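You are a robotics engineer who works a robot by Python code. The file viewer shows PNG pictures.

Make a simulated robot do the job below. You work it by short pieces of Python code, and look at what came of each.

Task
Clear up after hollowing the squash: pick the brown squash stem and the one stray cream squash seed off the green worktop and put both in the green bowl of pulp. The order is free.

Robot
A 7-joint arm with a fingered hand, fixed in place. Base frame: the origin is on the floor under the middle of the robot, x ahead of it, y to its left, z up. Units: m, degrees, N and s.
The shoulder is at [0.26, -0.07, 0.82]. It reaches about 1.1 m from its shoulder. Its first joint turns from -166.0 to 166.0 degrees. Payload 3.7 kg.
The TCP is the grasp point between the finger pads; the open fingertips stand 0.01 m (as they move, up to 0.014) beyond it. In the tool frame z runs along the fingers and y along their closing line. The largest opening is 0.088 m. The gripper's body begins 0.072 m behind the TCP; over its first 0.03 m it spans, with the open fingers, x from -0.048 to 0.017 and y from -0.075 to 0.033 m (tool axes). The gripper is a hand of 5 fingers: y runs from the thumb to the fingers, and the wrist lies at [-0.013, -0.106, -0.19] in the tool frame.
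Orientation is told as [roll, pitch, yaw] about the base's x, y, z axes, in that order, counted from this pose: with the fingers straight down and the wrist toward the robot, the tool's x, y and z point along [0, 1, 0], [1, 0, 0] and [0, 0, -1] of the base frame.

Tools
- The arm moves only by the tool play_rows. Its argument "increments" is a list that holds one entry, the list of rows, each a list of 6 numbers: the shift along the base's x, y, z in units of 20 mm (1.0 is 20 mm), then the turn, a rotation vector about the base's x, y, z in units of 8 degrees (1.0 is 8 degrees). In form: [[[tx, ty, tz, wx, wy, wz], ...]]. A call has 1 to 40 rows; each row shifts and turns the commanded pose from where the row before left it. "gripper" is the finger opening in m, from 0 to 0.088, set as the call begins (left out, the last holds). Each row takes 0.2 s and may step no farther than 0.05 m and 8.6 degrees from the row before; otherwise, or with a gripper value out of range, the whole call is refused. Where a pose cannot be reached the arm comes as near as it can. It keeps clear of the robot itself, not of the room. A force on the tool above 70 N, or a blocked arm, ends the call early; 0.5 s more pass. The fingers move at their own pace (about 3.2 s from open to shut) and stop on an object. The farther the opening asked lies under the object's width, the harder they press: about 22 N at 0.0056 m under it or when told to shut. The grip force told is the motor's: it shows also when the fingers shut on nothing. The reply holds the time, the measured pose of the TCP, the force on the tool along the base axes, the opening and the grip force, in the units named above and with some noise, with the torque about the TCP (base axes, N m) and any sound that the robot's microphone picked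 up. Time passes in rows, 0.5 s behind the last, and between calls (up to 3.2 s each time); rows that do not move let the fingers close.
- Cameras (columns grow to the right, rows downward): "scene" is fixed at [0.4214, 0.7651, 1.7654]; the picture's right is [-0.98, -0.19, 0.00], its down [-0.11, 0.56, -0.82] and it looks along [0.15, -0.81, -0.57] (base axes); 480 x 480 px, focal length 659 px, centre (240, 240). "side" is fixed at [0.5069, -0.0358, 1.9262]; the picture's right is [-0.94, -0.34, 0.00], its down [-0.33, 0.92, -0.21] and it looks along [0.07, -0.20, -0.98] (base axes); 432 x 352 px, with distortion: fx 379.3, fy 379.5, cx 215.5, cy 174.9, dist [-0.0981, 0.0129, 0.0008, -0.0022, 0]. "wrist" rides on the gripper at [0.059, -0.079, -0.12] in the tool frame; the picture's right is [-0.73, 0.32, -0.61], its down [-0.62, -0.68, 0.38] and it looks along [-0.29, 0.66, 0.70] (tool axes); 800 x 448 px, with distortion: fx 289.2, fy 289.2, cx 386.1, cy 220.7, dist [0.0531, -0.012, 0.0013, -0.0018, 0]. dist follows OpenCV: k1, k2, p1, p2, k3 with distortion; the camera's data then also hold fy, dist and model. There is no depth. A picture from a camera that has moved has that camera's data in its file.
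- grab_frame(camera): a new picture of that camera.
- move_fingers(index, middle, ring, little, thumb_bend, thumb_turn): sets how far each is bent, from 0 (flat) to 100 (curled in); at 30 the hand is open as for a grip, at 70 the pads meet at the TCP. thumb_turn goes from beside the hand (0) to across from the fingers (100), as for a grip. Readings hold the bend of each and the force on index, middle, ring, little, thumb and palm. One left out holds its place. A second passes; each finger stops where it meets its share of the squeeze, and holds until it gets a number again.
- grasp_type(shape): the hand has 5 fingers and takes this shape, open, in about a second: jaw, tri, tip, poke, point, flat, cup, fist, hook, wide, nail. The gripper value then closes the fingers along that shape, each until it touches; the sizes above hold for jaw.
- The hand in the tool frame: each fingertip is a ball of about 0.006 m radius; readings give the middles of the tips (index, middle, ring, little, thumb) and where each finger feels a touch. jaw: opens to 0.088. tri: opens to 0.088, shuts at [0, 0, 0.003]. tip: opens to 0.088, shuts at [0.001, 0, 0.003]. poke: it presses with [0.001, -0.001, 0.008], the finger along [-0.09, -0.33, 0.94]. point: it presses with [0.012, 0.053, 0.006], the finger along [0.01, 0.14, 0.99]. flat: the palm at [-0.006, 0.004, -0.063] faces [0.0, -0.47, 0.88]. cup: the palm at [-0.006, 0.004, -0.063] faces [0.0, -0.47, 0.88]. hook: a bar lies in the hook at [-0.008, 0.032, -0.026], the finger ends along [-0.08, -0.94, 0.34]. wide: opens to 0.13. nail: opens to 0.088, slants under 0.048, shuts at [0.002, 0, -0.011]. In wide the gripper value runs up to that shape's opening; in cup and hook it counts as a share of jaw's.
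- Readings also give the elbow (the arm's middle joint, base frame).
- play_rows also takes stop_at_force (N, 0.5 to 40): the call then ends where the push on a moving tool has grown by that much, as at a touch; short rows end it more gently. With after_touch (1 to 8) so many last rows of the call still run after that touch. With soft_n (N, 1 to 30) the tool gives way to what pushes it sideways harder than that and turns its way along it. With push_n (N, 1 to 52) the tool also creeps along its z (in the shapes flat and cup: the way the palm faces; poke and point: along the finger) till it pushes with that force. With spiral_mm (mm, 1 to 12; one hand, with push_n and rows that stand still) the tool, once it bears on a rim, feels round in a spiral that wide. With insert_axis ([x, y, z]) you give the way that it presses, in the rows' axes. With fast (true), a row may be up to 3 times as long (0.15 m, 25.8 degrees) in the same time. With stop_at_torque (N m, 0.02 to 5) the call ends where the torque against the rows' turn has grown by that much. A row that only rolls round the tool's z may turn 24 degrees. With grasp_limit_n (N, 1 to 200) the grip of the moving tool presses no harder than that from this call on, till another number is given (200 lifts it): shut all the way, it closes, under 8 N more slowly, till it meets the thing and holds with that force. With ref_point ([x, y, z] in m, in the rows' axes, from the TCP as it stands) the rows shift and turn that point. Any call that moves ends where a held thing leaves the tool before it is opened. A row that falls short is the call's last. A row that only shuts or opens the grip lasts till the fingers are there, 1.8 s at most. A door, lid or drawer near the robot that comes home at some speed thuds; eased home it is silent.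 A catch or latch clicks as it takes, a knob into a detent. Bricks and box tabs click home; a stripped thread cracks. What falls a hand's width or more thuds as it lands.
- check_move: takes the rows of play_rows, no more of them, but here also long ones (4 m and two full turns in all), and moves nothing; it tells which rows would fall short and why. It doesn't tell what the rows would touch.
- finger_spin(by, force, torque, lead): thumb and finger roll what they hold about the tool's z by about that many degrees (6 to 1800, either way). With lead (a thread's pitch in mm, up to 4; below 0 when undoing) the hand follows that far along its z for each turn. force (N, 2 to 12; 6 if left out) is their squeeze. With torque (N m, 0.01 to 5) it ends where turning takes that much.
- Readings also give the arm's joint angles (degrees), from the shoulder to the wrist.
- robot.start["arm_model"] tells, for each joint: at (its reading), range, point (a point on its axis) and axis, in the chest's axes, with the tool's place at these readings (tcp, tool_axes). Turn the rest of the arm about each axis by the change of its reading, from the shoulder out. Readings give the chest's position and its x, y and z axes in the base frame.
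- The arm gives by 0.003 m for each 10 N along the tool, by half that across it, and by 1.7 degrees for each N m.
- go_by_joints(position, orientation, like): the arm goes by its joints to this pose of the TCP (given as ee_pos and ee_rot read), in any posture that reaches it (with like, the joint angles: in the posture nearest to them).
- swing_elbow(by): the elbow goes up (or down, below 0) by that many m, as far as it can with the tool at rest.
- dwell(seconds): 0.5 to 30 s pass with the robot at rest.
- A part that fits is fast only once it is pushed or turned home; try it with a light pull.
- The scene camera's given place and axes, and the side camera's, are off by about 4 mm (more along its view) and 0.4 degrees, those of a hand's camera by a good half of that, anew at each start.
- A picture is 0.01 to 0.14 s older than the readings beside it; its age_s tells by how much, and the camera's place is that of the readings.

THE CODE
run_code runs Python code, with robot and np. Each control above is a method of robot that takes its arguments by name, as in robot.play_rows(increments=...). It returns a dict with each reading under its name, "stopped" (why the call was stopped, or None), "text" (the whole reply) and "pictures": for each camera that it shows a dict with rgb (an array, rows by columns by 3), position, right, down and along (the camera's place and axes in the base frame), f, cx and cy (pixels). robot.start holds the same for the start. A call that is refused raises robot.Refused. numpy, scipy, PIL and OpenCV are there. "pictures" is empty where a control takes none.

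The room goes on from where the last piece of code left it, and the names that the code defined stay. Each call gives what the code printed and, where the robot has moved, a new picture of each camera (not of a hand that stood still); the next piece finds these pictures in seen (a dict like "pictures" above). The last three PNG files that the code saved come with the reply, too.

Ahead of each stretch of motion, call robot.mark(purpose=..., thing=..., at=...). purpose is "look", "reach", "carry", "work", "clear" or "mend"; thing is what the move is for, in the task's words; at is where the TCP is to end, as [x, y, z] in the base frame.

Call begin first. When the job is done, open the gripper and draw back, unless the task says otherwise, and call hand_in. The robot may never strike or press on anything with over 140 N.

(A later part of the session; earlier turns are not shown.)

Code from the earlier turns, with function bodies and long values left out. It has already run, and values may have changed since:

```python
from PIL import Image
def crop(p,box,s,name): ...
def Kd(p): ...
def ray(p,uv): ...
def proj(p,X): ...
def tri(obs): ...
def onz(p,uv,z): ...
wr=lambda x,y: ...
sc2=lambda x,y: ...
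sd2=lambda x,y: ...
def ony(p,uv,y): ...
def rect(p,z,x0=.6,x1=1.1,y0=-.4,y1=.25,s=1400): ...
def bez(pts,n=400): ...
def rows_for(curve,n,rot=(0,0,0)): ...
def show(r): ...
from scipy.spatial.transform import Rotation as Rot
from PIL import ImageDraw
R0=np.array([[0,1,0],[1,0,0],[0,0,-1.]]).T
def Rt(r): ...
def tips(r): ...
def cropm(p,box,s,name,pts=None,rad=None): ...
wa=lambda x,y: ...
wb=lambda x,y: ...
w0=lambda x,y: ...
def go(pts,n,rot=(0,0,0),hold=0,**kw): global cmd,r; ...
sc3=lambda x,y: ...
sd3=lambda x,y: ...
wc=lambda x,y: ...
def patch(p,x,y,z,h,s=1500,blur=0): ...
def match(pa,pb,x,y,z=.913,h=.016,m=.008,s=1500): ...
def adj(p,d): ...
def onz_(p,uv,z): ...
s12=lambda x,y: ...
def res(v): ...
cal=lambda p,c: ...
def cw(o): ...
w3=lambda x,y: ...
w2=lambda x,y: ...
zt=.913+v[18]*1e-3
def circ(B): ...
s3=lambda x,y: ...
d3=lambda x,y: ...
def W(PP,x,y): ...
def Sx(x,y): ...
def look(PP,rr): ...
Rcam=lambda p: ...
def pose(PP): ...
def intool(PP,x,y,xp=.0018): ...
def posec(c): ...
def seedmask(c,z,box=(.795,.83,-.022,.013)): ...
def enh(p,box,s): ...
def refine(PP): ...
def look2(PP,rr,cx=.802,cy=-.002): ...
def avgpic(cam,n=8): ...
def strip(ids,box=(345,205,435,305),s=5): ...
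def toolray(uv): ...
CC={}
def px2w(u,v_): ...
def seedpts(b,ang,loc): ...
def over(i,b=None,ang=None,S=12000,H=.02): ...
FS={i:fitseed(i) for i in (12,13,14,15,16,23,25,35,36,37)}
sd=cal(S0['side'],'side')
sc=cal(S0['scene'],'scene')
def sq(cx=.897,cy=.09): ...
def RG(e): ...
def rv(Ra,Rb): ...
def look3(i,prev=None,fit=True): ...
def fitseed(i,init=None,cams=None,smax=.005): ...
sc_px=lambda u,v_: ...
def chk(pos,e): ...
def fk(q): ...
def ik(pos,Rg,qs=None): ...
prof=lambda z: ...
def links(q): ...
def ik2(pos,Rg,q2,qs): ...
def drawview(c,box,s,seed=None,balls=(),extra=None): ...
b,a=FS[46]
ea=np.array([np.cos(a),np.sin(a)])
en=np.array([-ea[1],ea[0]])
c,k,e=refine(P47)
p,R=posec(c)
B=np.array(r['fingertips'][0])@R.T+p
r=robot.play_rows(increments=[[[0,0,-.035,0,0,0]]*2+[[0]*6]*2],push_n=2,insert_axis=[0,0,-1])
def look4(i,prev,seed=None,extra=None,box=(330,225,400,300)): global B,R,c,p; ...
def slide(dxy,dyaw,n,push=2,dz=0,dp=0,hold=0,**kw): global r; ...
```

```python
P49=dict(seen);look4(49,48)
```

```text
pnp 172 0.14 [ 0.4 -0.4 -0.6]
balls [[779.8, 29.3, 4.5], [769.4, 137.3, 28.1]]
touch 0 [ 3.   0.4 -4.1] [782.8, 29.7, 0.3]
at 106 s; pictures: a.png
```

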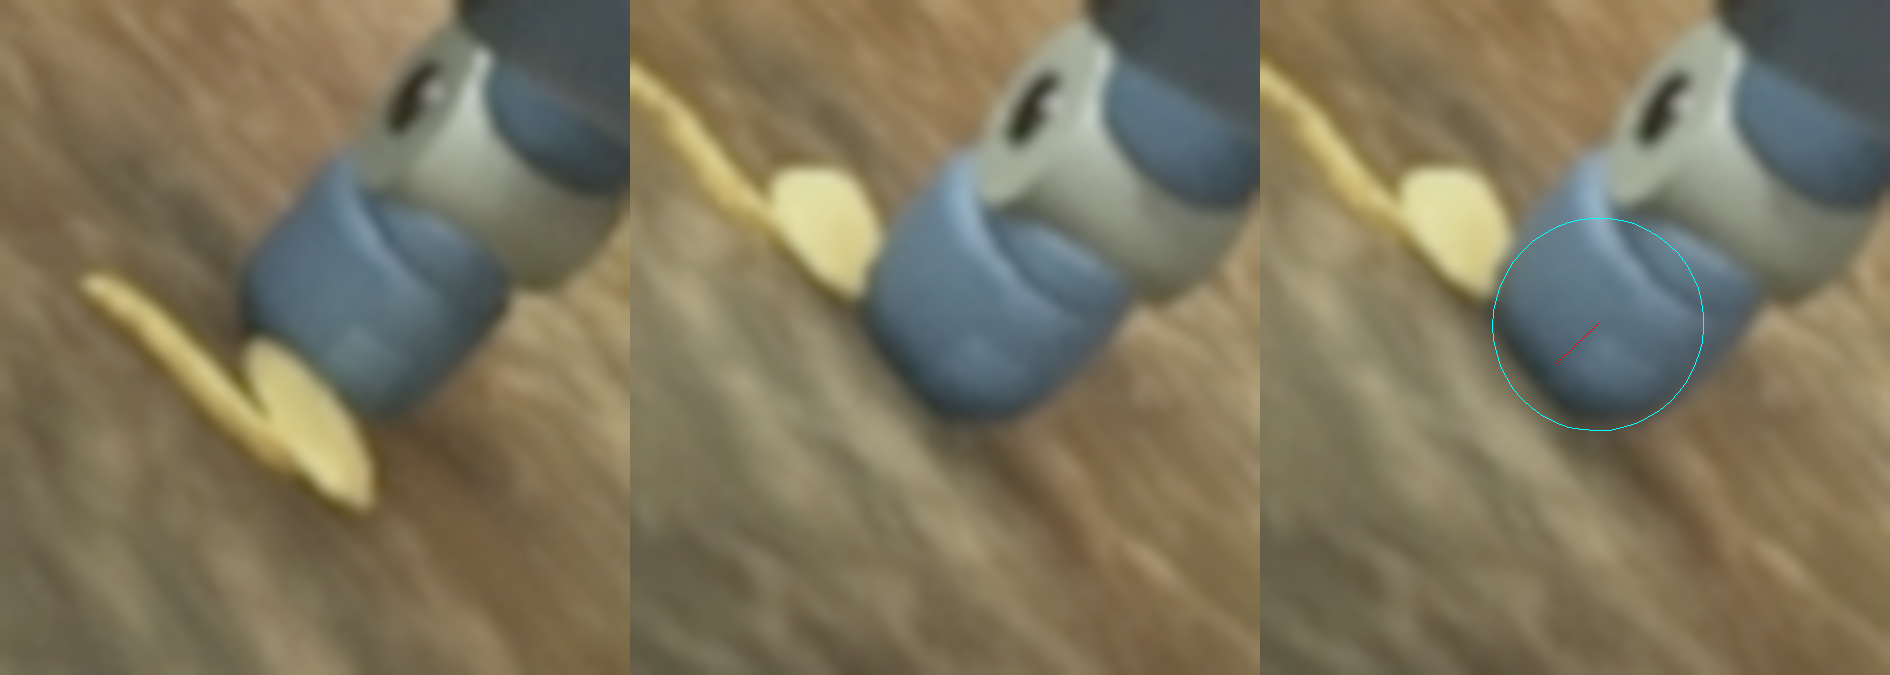

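```python
FS[49]=fitseed(49,FS[46],[CC[49]],smax=.004);print(FS[49],FS[46])
s49=cal(P49['scene'],'scene');print(fitseed(49,FS[46],[s49],smax=.004))
Image.fromarray(np.hstack([drawview(CC[49],(315,215,395,285),11,FS[49]),drawview(CC[49],(315,215,395,285),11,FS[46])])).save('a.png')
Image.fromarray(np.hstack([enh(s49,(90,355,140,405),14),drawview(s49,(90,355,140,405),14,FS[49])])).save('b.png')
for i in (2,5,6):
    q=globals()['r%d'%i]
    print(i,[(k,(np.linalg.norm(np.array(t)-q['fingertips'][k])*1000).round(1).item(),((np.array(t)-q['fingertips'][k])*1000).round(1).tolist()) for k,t in enumerate(q['touch']) if t is not None and not isinstance(t,str)],q['ee_pos'])
```

```text
(array([0.78499409, 0.03603357]), np.float64(-31.02082816975856)) (array([0.78469593, 0.02780712]), np.float64(-35.956700993740675))
(array([0.78461826, 0.0364742 ]), np.float64(-34.95212519946868))
2 [(0, 5.5, [-4.2, -1.5, 3.2]), (1, 4.9, [0.9, -4.1, 2.6]), (4, 4.8, [-2.7, 3.3, 2.2])] [0.7867, -0.088, 0.9345]
5 [(0, 3.5, [0.0, -3.5, -0.1]), (1, 4.8, [2.8, -3.6, 1.6]), (4, 4.0, [-0.1, 3.7, 1.6])] [0.7855, -0.0934, 0.9289]
6 [(0, 3.6, [-0.5, -3.5, 0.5]), (1, 5.3, [3.1, -3.9, 1.7]), (4, 4.1, [-0.3, 3.9, 1.3])] [0.8597, -0.2121, 0.9761]
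at 106 s; pictures: a.png, b.png
```

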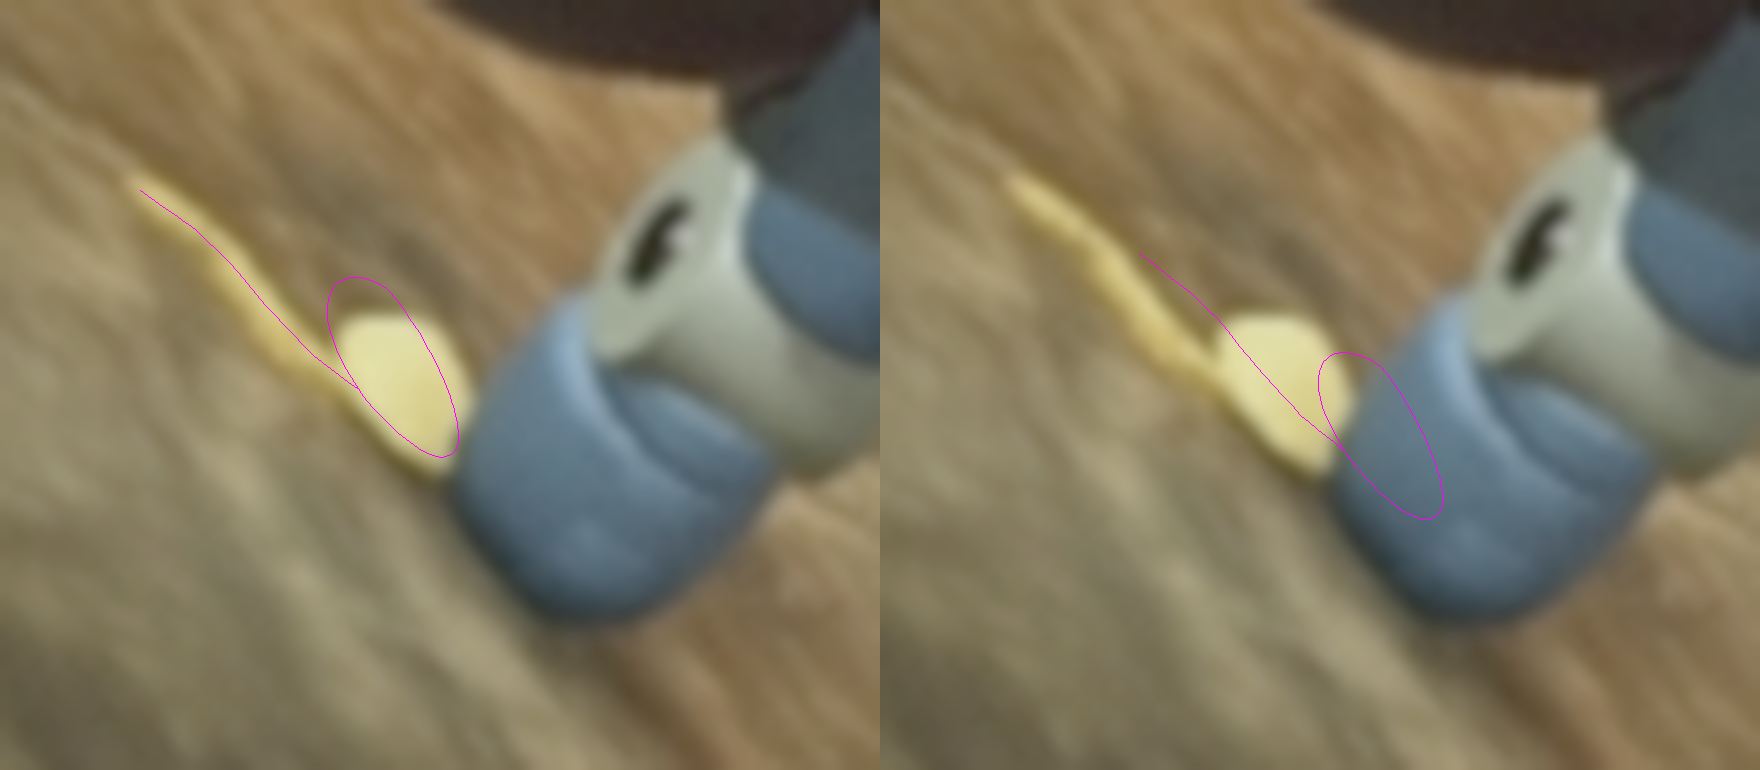

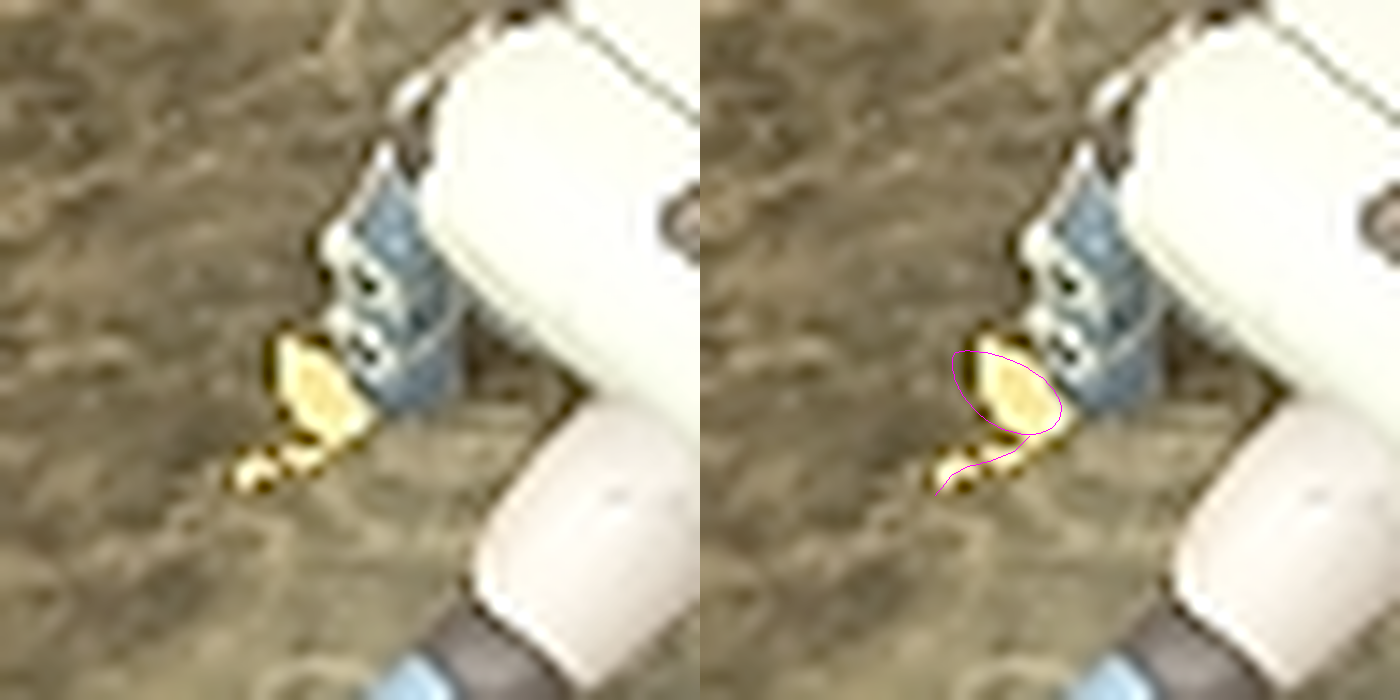

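```python
pw,_=avgpic('wrist',4)
tb=np.array(r['fingertips'][4])@R.T+p
Image.fromarray(np.hstack([enh(pw,(105,0,305,170),4),drawview(CC[49],(105,0,305,170),4,None,[tb])])).save('a.png')
def tv(i,box,s):
    c_=CC[i] if i in CC else cal(globals()['P%d'%i]['wrist'],'wrist');p_,R_=posec(c_);q=globals()['r%d'%i]
    return np.vstack([enh(c_,box,s),drawview(c_,box,s,None,list(np.array(q['fingertips'])[[0,4]]@R_.T+p_))])
Image.fromarray(np.hstack([tv(41,(270,310,360,410),5),tv(8,(335,205,425,305),5),tv(1,(320,280,410,380),5),tv(10,(335,205,425,305),5)])).save('b.png')
```

```text
at 106 s; pictures: a.png, b.png
```

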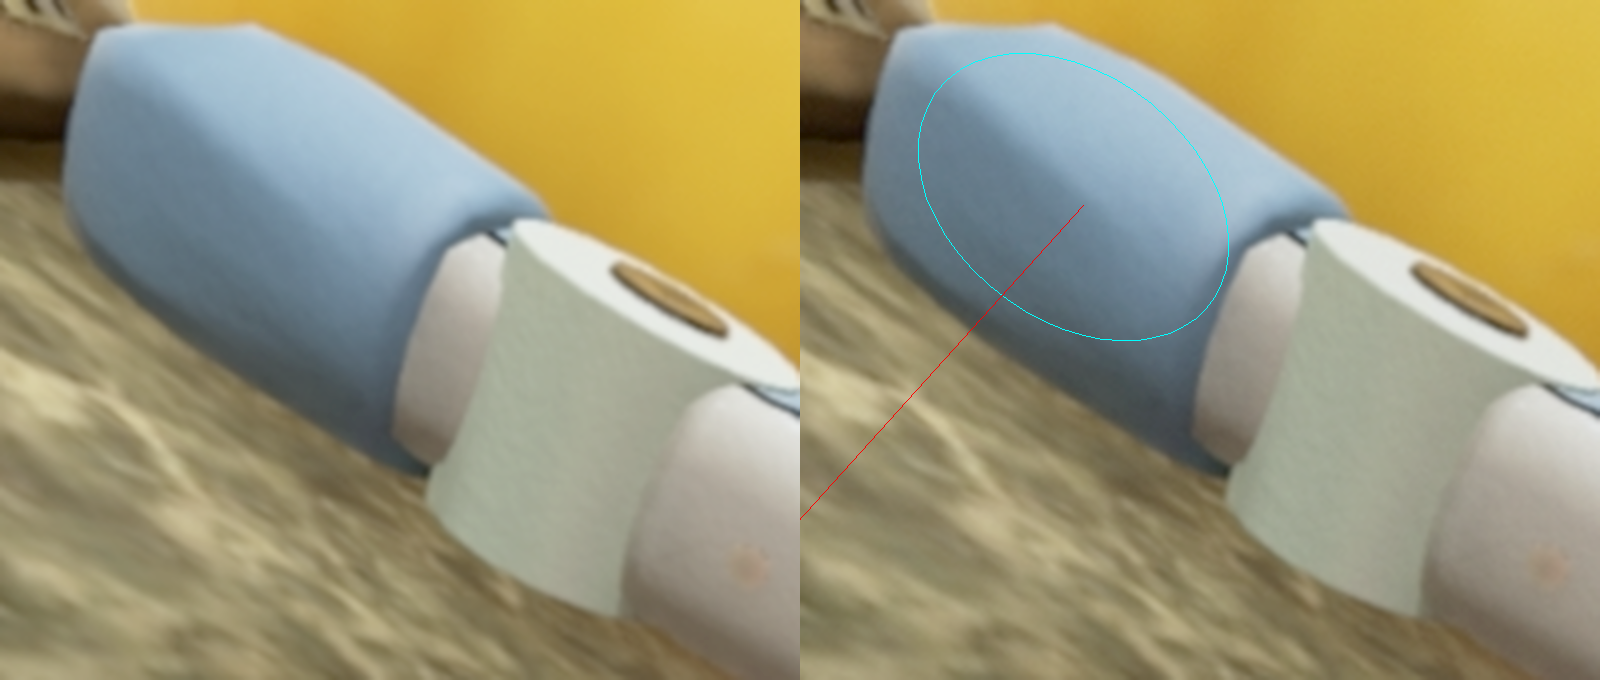

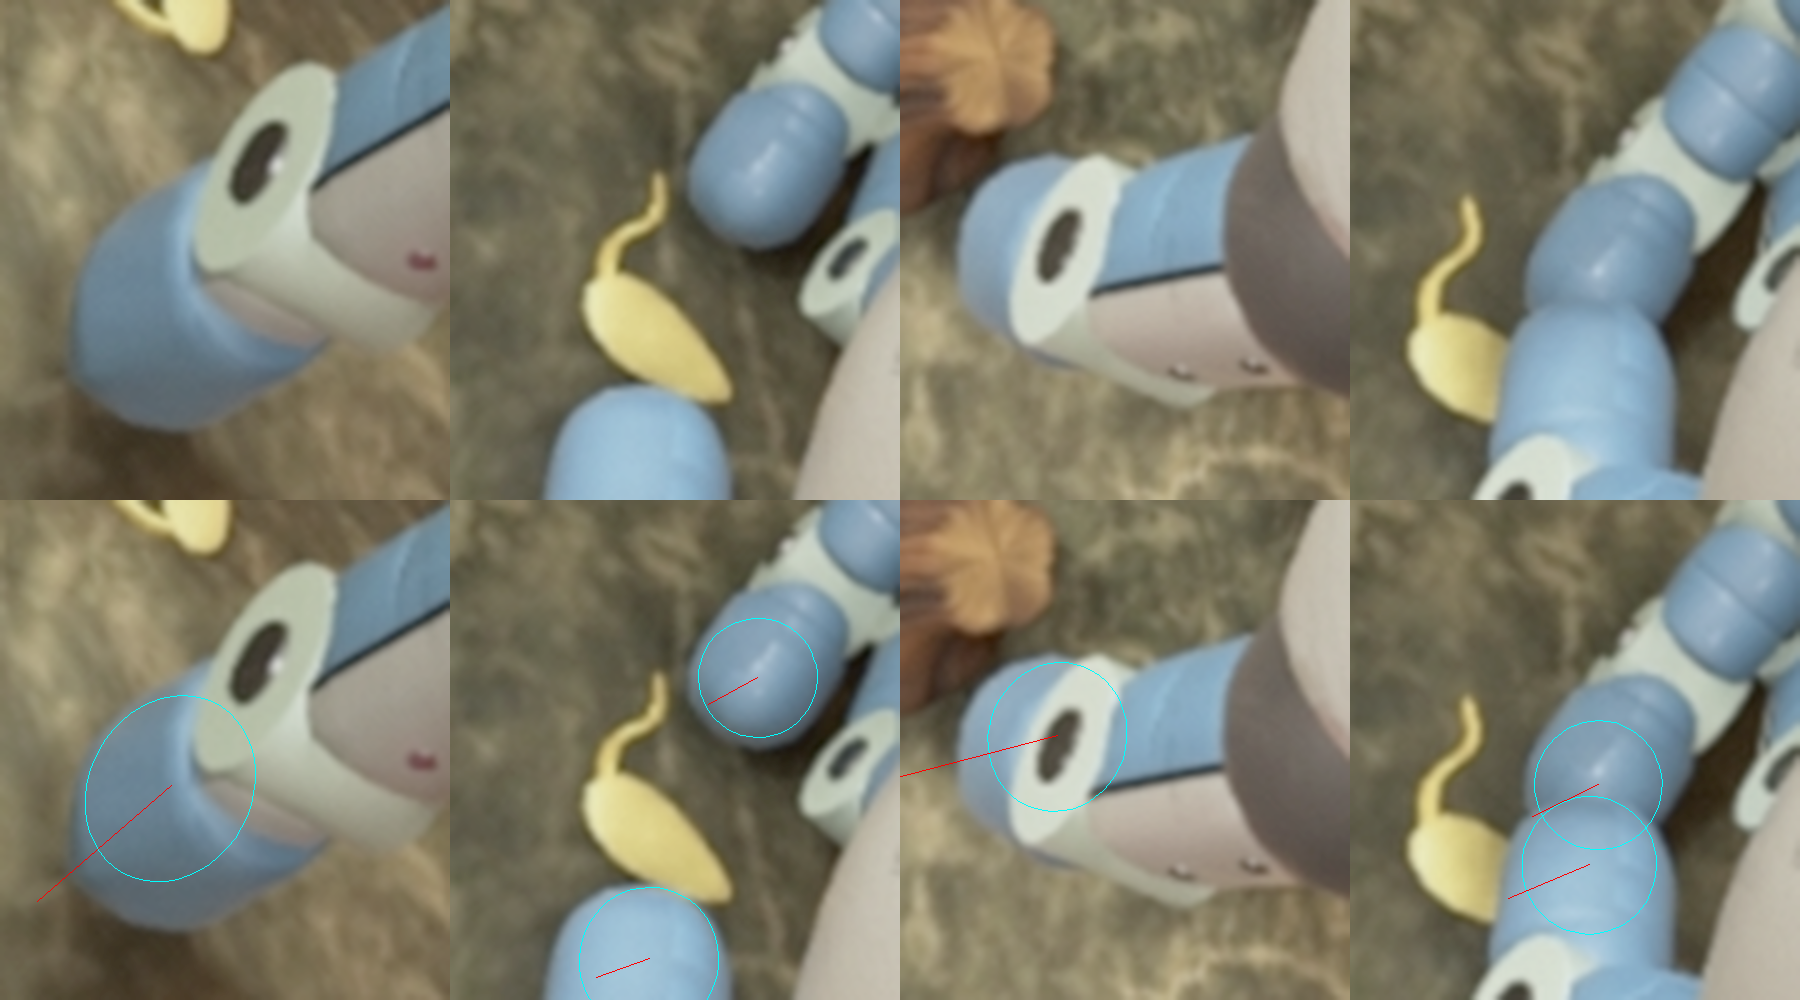

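```python
pt,_=tri([(CC[49],(315+420/11-.5,215+316/11-.5)),(s49,(90+287/14-.5,355+338/14-.5))]);print('point',pt,_)
print(onz(s49,(90+287/14-.5,355+338/14-.5),zt+.001),onz(s49,(90+355/14-.5,355+436/14-.5),zt+.001))
FS[49]=fitseed(49,([.783,.036],-48),[CC[49],s49],smax=.02);print(FS[49])
Image.fromarray(np.hstack([drawview(CC[49],(320,220,384,284),11,FS[49]),drawview(s49,(90,355,134,399),16,FS[49])])).save('a.png')
```

```text
point [0.7982 0.0249 0.9114] [0.0009, 0.0009]
[0.7981 0.0233 0.9106] [0.7842 0.0371 0.9106]
(array([0.78416353, 0.03780459]), np.float64(-43.56315163315009))
at 106 s; pictures: a.png
```

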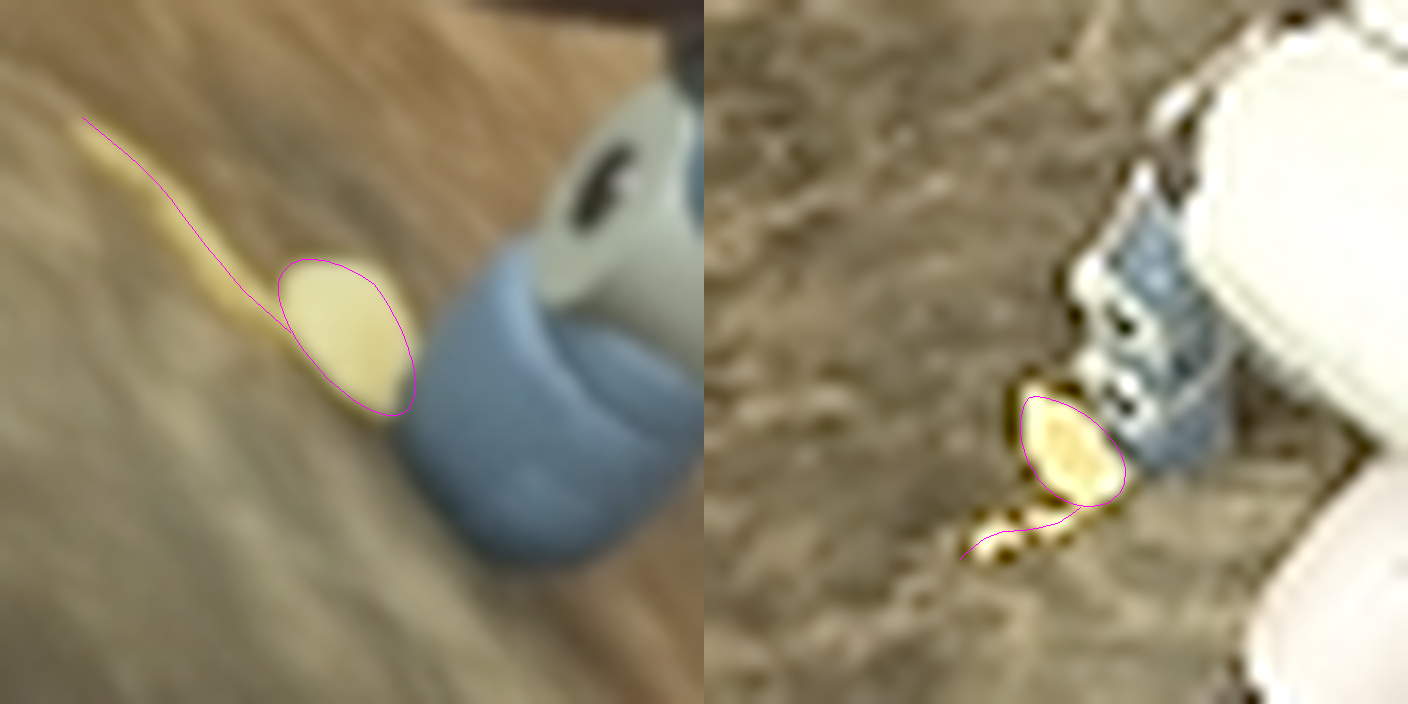

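```python
Rg=RG([0,-39,-41]);VT=np.array([-.0019,.006,.0035])
tgt=np.array([.8012,.0215,zt+.0085])-Rg@VT
robot.mark(purpose="mend",thing="cream squash seed",at=tgt.round(4).tolist())
cmd=np.array(r['ee_pos'])
go([cmd+[-.001,-.002,.012],tgt+[0,0,.008],tgt],8,rot=rv(Rt(r),Rg))
if r['stopped']:
    go([cmd+[-.001,-.001,.008],tgt+[0,0,.007],tgt],7,rot=rv(Rt(r),Rg))
r=robot.move_fingers(middle=70);show(r);r50=r;print(tips(r).round(4))
```

```text
t: 108.1
ee_pos: [0.7964, 0.0258, 0.9147]
ee_rot: [-0.3, -38.6, -40.7]
ft_force: [-0.8, -0.6, 0.0]
ft_torque: [0.01, -0.02, -0.04]
width: 0.0965
finger_force: 0.1
shape: fingers
bend: [70.0, 93.0, 95.0, 96.0, 35.0, 7.0]
finger forces: [0.1, 0.1, 0.1, 0.0, 0.1, 0.0]
fingertips: [[0.0047, 0.0064, 0.0034], [-0.0071, -0.0029, -0.0402], [-0.0213, -0.0067, -0.0452], [-0.0304, -0.0065, -0.052], [0.0897, -0.027, -0.0609]]
joint angles: [86.0, -30.3, 100.8, 127.1, -81.0, 36.4, 133.5]
elbow: [0.2844, 0.1736, 1.2186]
joints allow a turn about the tool's z of: [180.0, -100.0]
chest position: [0.2599, 0.0011, 0.8196]
chest axes: [[1.0, 0.0, -0.0009], [0.0, 1.0, -0.0004], [0.0009, 0.0004, 1.0]]
t: 109.4
ee_pos: [0.7964, 0.0258, 0.9147]
ee_rot: [-0.3, -38.6, -40.8]
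ft_force: [0.6, 0.0, -0.6]
mean force: [-0.04, -0.05, -0.17]
ft_torque: [0.0, -0.02, 0.02]
width: 0.0965
finger_force: 0.1
shape: fingers
bend: [70.0, 84.0, 95.0, 96.0, 35.0, 7.0]
finger forces: [0.0, 0.1, 0.1, 0.0, 0.0, 0.0]
fingertips: [[0.0047, 0.0064, 0.0034], [-0.0076, -0.0048, -0.025], [-0.0213, -0.0067, -0.0452], [-0.0304, -0.0065, -0.052], [0.0897, -0.027, -0.0609]]
joint angles: [86.0, -30.3, 100.9, 127.1, -80.9, 36.4, 133.4]
elbow: [0.2852, 0.172, 1.2226]
chest position: [0.2599, 0.0011, 0.8196]
chest axes: [[1.0, 0.0, -0.0009], [0.0, 1.0, -0.0003], [0.0009, 0.0003, 1.0]]
[[0.8049 0.0247 0.916 ]
 [0.7769 0.0328 0.9313]
 [0.7573 0.0317 0.9459]
 [0.7482 0.0276 0.9514]
 [0.8107 0.1324 0.9451]]
at 109 s; pictures: scene, wrist, side
```

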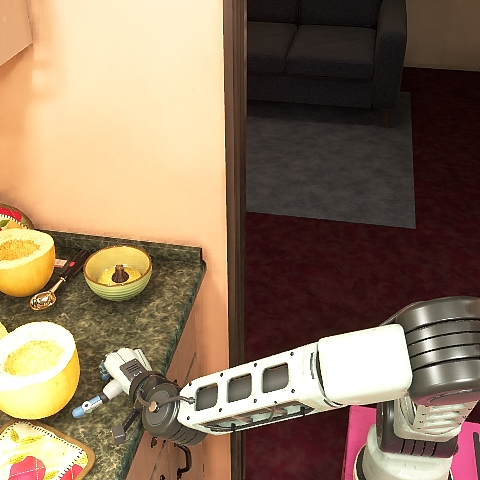

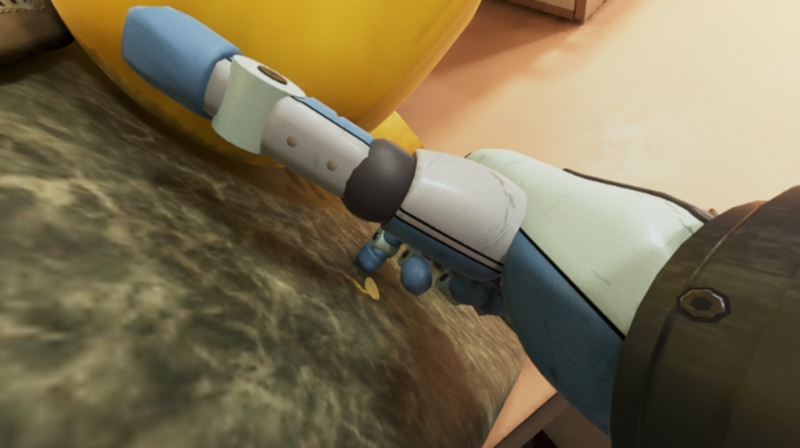

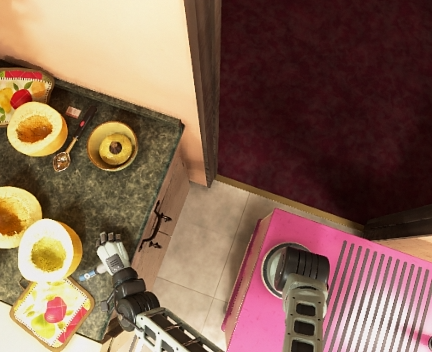

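```python
r=robot.dwell(seconds=1.8);show(r);r51=r;print(tips(r).round(4))
```

```text
t: 111.2
ee_pos: [0.7964, 0.0258, 0.9147]
ee_rot: [-0.3, -38.6, -40.8]
ft_force: [0.5, 0.3, -0.5]
mean force: [-0.15, -0.02, -0.17]
ft_torque: [-0.01, 0.0, 0.0]
width: 0.0965
finger_force: 0.0
shape: fingers
bend: [70.0, 73.0, 95.0, 96.0, 35.0, 7.0]
finger forces: [0.0, 0.0, 0.0, 0.1, 0.1, 0.1]
fingertips: [[0.0047, 0.0064, 0.0034], [-0.0089, 0.0024, -0.0014], [-0.0213, -0.0067, -0.0452], [-0.0304, -0.0065, -0.052], [0.0897, -0.027, -0.0609]]
joint angles: [86.0, -30.3, 100.9, 127.1, -80.9, 36.4, 133.4]
elbow: [0.2837, 0.1732, 1.218]
chest position: [0.2599, 0.0011, 0.8196]
chest axes: [[1.0, 0.0, -0.0009], [0.0, 1.0, -0.0003], [0.0009, 0.0003, 1.0]]
[[0.8049 0.0247 0.916 ]
 [0.7913 0.0184 0.9173]
 [0.7573 0.0317 0.9459]
 [0.7482 0.0276 0.9514]
 [0.8107 0.1324 0.9451]]
at 111 s; pictures: scene, wrist, side
```

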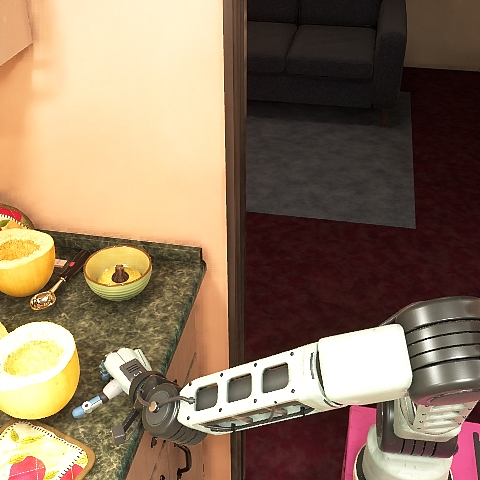

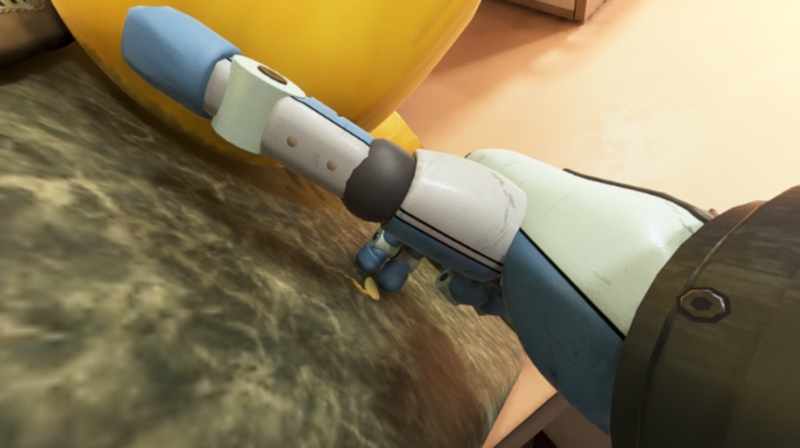

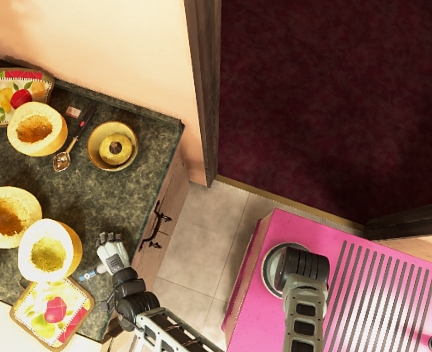

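```python
def look5(i,prev=None,init=None,fing=(0,1),box=(335,235,410,310),extra=None,smax=.02):
    global B,p,R,c
    PP=globals()['P%d'%i];q=globals()['r%d'%i]
    c,k,e=refine(PP);CC[i]=c;p,R=posec(c);print('pnp',k,round(e,2),((p-q['ee_pos'])*1000).round(1))
    B=np.array(q['fingertips'])[list(fing)]@R.T+p;print('balls',((B-[0,0,zt])*1000).round(1).tolist())
    for kk in fing:
        t=q['touch'][kk] if q.get('touch') else None
        if t is not None and not isinstance(t,str): print('touch',kk,(R@(np.array(t)-q['fingertips'][kk])*1000).round(1),((R@t+p-[0,0,zt])*1000).round(1).tolist())
    FS[i]=fitseed(i,init,[c],smax=smax);b,a=FS[i];a=np.radians(a);ea=np.array([np.cos(a),np.sin(a)]);en=np.array([-ea[1],ea[0]])
    print('seed',b.round(4),round(FS[i][1],1),'balls in seed frame',(np.c_[(B[:,:2]-b)@ea,(B[:,:2]-b)@en]*1000).round(1).tolist())
    Image.fromarray(np.hstack(([enh(CC[prev],box,8)] if prev else [])+[enh(c,box,8),drawview(c,box,8,FS[i],list(B),extra)])).save('a.png')
    s=cal(PP['scene'],'scene');u=proj(s,B[0])[0].round().astype(int);bx=(u[0]-20,u[1]-20,u[0]+30,u[1]+30)
    Image.fromarray(np.hstack([enh(s,bx,12),drawview(s,bx,12,FS[i],list(B),extra)])).save('b.png')
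P51=dict(seen);look5(51,None,FS[49])
```

```text
pnp 170 0.14 [0.4 0.1 0.3]
balls [[805.3, 24.7, 6.7], [791.7, 18.5, 8.0]]
seed [0.784  0.0369] -42.4 balls in seed frame [[23.9, 5.3], [18.1, -8.4]]
at 111 s; pictures: a.png, b.png
```

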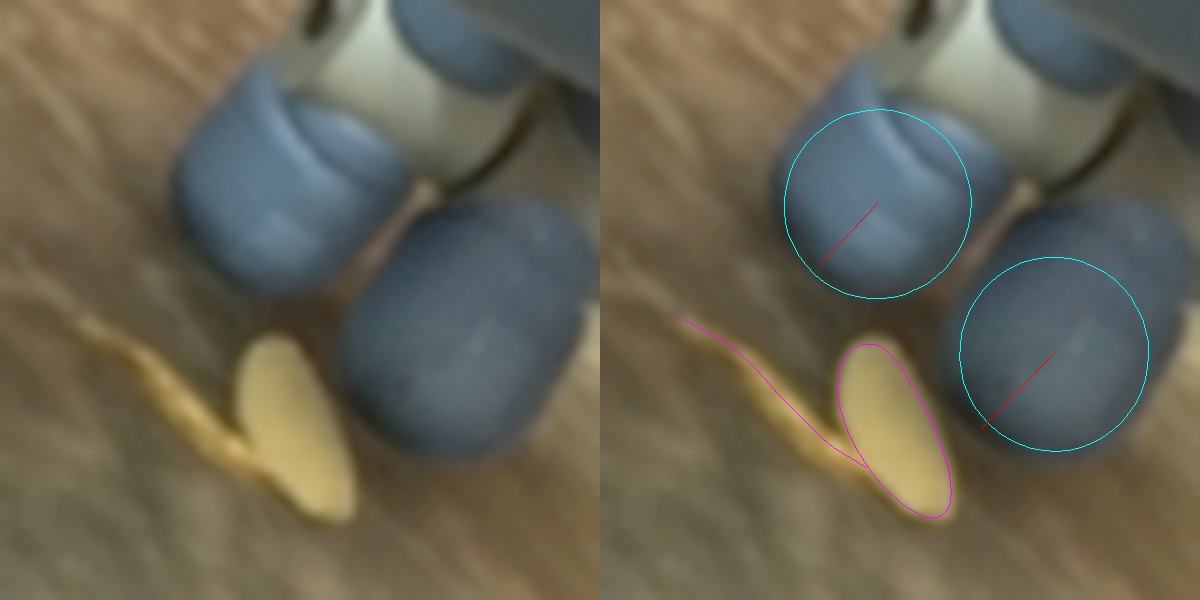

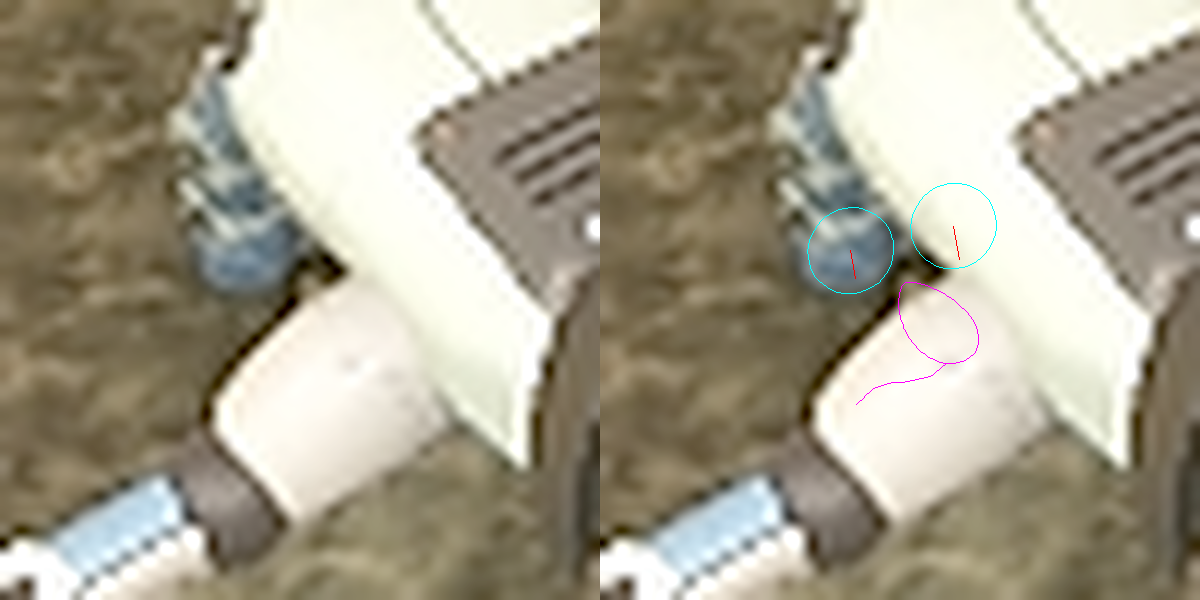

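```python
robot.mark(purpose="work",thing="cream squash seed",at=[0.745,0.058,0.914])
r52=slide([.0009,.001],0,4,push=1.5,dz=-.001);print(tips(r).round(4))
```

```text
t: 112.1
ee_pos: [0.7967, 0.0261, 0.9147]
ee_rot: [-0.2, -38.6, -40.7]
ft_force: [-1.0, -0.3, 3.7]
ft_torque: [-0.08, -0.01, -0.02]
width: 0.0965
finger_force: 1.5
shape: fingers
bend: [70.0, 69.0, 95.0, 96.0, 35.0, 7.0]
finger forces: [0.1, 3.8, 0.1, 0.0, 0.0, 0.0]
fingertips: [[0.0047, 0.0064, 0.0034], [-0.0082, 0.0049, 0.0055], [-0.0213, -0.0067, -0.0452], [-0.0304, -0.0065, -0.052], [0.0897, -0.027, -0.0609]]
touch: [-, [-0.0089, 0.0052, 0.0096], -, -, -]
joint angles: [86.1, -30.5, 100.9, 127.0, -80.8, 36.5, 133.3]
elbow: [0.282, 0.1783, 1.2201]
joints allow a turn about the tool's z of: [180.0, -360.0]
chest position: [0.2597, 0.0011, 0.8197]
chest axes: [[1.0, 0.0, -0.0008], [0.0, 1.0, -0.0003], [0.0008, 0.0003, 1.0]]
[[0.8052 0.025  0.916 ]
 [0.7968 0.0151 0.9135]
 [0.7575 0.0319 0.9459]
 [0.7485 0.0277 0.9514]
 [0.8107 0.1327 0.9452]]
at 112 s; pictures: scene, wrist, side
```

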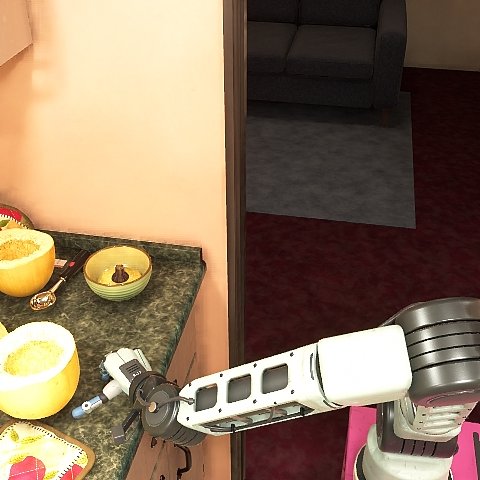

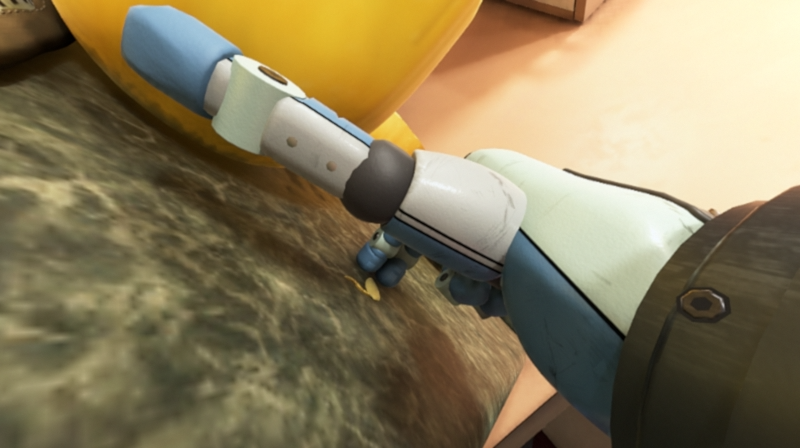

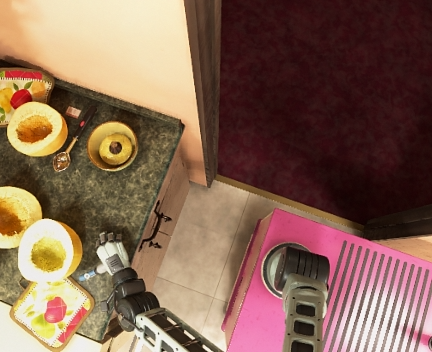

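```python
P52=dict(seen);look5(52,51)
im=Image.fromarray(np.hstack([rect(q,zt+.006,.70,.88,.08,.26,3500) for q in (sd,sc)]));d=ImageDraw.Draw(im)
def pathposes(V0,R0_,segs):
    out=[(np.array(V0),R0_)];V=np.array(V0,float);Rm=R0_
    for ds,hd,dyaw,droll in segs:
        h=np.radians(hd);f=np.array([np.cos(h),np.sin(h),0]);V=V-f*ds
        Rm=Rot.from_rotvec(f*droll+[0,0,dyaw],degrees=True).as_matrix()@Rm;out.append((V,Rm))
    return out
VT=np.array([-.0018,.0057,.0044]);V0=Rt(r)@VT+r['ee_pos']
segs=[(.0005,-41,0,-3),(.001,-41,0,-3.5),(.002,-41,0,-1.5)]+[(.003,-41+1.25*k,1.25,0) for k in range(8)]
for V,Rm in pathposes(V0,Rt(r),segs+[(.003,-31+1.25*k,1.25,0) for k in range(10)])[::2]:
    X=(np.array([r['fingertips'][4],[.059,-.079,-.12]])-VT)@Rm.T+V;print(V.round(4),((X-[0,0,zt])).round(3).tolist(),Rot.from_matrix(Rm@R0.T).as_euler('xyz',degrees=True).round(1))
    for g,col in zip(X,('blue','red')):
        for o in (0,630):
            x,y=(.26-g[1])*3500+o,(.88-g[0])*3500;d.ellipse([x-4,y-4,x+4,y+4],fill=col)
im.save('c.png')
```

```text
pnp 171 0.14 [ 0.4 -0.   0.3]
balls [[805.6, 25.0, 6.7], [797.2, 15.1, 4.1]]
touch 1 [ 1.6 -2.4 -3. ] [798.8, 12.8, 1.1]
seed [0.7839 0.0368] -41.6 balls in seed frame [[24.1, 5.6], [24.3, -7.4]]
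[0.801  0.02   0.9148] [[0.811, 0.133, 0.036], [0.732, 0.16, 0.049]] [ -0.2 -38.6 -40.7]
[0.7998 0.021  0.9148] [[0.811, 0.136, 0.025], [0.734, 0.165, 0.042]] [ -8.5 -38.3 -35.5]
[0.7961 0.0243 0.9148] [[0.805, 0.14, 0.023], [0.728, 0.167, 0.041]] [-10.4 -38.1 -33.1]
[0.7914 0.0281 0.9148] [[0.796, 0.144, 0.023], [0.717, 0.168, 0.041]] [-10.4 -38.1 -30.6]
[0.7866 0.0317 0.9148] [[0.786, 0.147, 0.023], [0.706, 0.168, 0.041]] [-10.4 -38.1 -28.1]
[0.7816 0.035  0.9148] [[0.776, 0.151, 0.023], [0.695, 0.168, 0.041]] [-10.4 -38.1 -25.6]
[0.7765 0.0382 0.9148] [[0.766, 0.153, 0.023], [0.684, 0.167, 0.041]] [-10.4 -38.1 -23.1]
[0.7713 0.0411 0.9148] [[0.755, 0.156, 0.023], [0.674, 0.166, 0.041]] [-10.4 -38.1 -20.6]
[0.7659 0.0438 0.9148] [[0.745, 0.158, 0.023], [0.663, 0.164, 0.041]] [-10.4 -38.1 -18.1]
[0.7604 0.0462 0.9148] [[0.735, 0.159, 0.023], [0.652, 0.162, 0.041]] [-10.4 -38.1 -15.6]
[0.7549 0.0484 0.9148] [[0.724, 0.16, 0.023], [0.642, 0.159, 0.041]] [-10.4 -38.1 -13.1]
at 112 s; pictures: a.png, b.png, c.png
```

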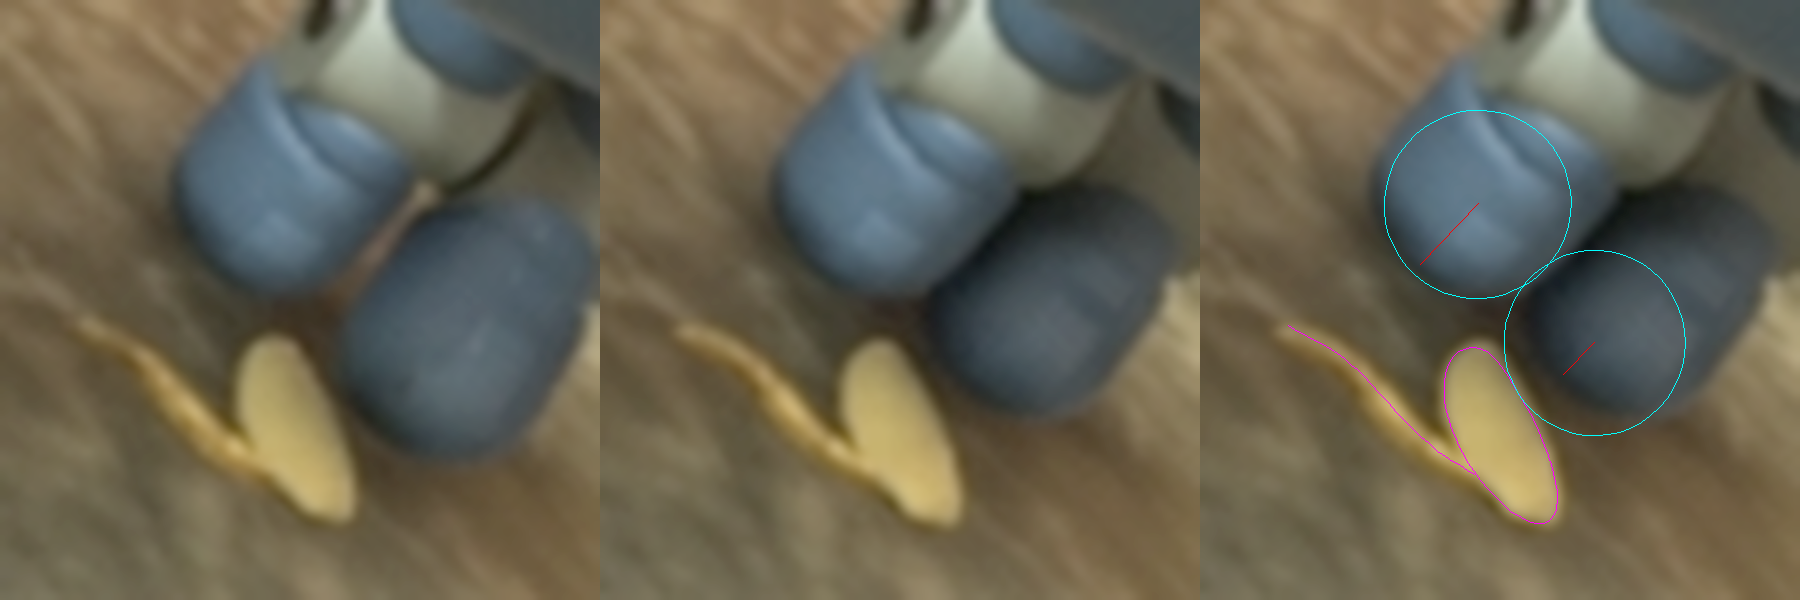

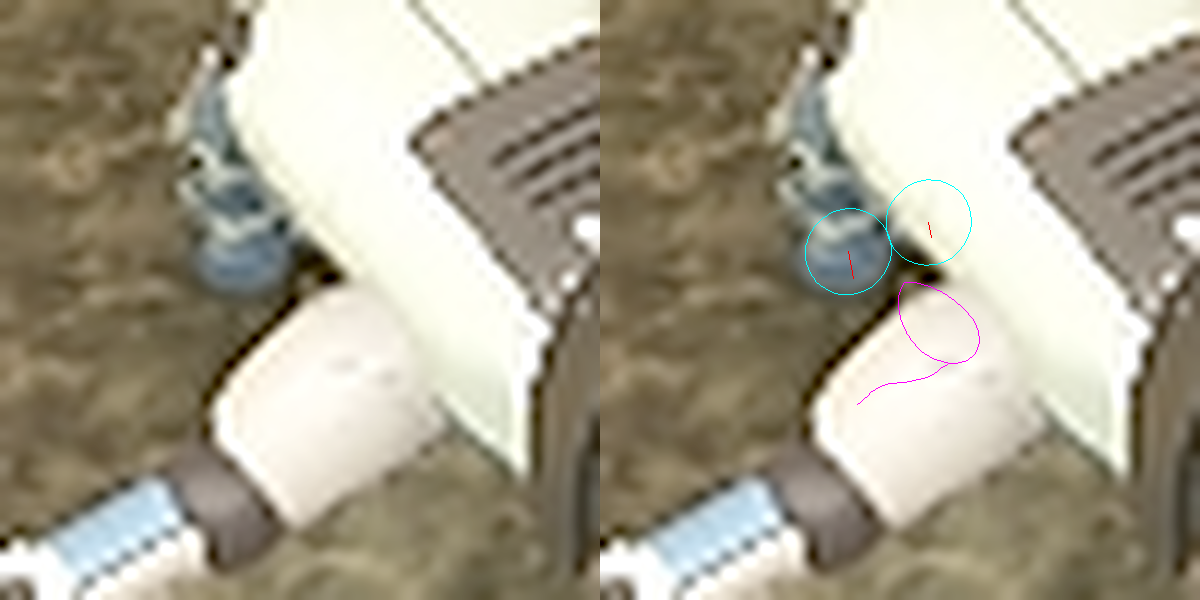

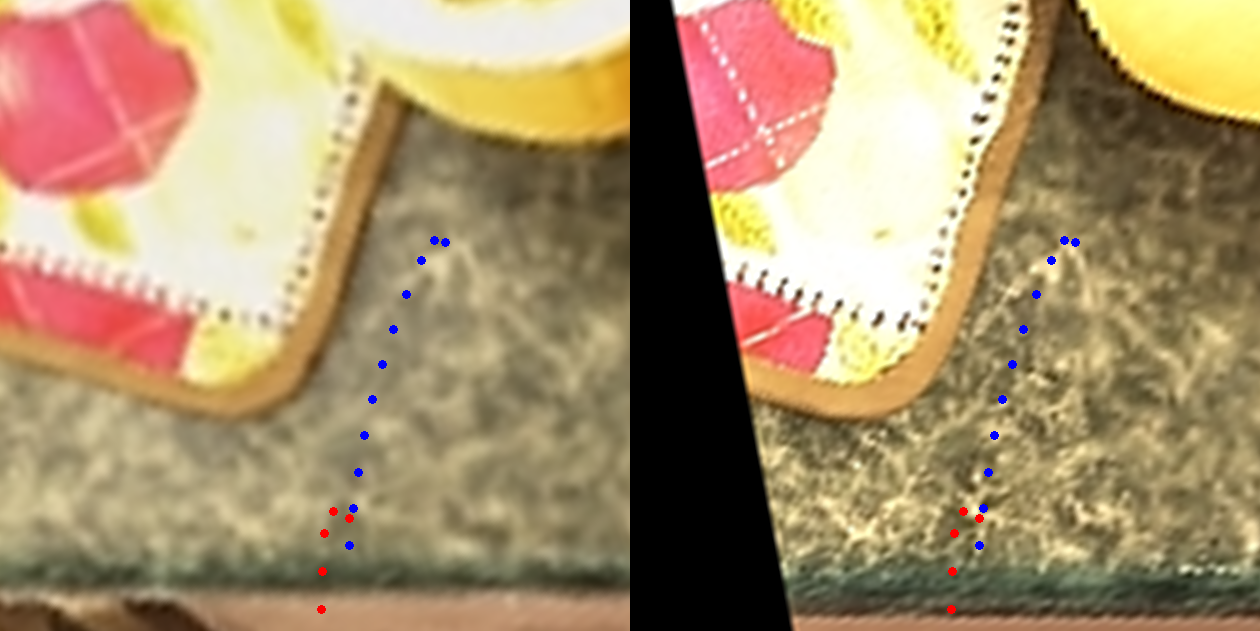

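```python
def vpush(segs,push=2.5,lat0=0):
    global r
    rows=[]
    for j,(ds,hd,dyaw,droll) in enumerate(segs):
        h=np.radians(hd);f=np.array([np.cos(h),np.sin(h),0]);l=np.array([-f[1],f[0],0])
        rows.append(np.r_[(-f*ds+l*(lat0 if j==0 else 0))/.02,(f*droll+[0,0,dyaw])/8].round(4).tolist())
    r=robot.play_rows(increments=[rows],push_n=push,insert_axis=[0,0,-1],ref_point=(Rt(r)@VT).round(4).tolist());show(r);return r
r53=vpush(segs,lat0=.0005)
```

```text
t: 114.8
ee_pos: [0.7756, 0.043, 0.9161]
ee_rot: [-9.8, -38.3, -24.8]
ft_force: [-0.9, -0.5, 1.1]
ft_torque: [0.0, -0.03, -0.01]
width: 0.0961
finger_force: 1.2
shape: fingers
bend: [70.0, 71.0, 95.0, 96.0, 35.0, 7.0]
finger forces: [1.9, 0.1, 0.0, 0.0, 0.0, 0.0]
fingertips: [[0.0047, 0.0064, 0.0034], [-0.0094, 0.0035, 0.0022], [-0.0213, -0.0067, -0.0452], [-0.0304, -0.0065, -0.052], [0.0897, -0.027, -0.0609]]
touch: [[0.0075, 0.0044, 0.0091], -, -, -, -]
joint angles: [78.3, -27.5, 96.5, 131.5, -92.1, 34.5, 132.8]
elbow: [0.2584, 0.1519, 1.2307]
joints allow a turn about the tool's z of: [190.0, -100.0]
chest position: [0.2598, 0.0009, 0.8197]
chest axes: [[1.0, 0.0, -0.0008], [0.0, 1.0, -0.0002], [0.0008, 0.0002, 1.0]]
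at 115 s; pictures: scene, wrist, side
```

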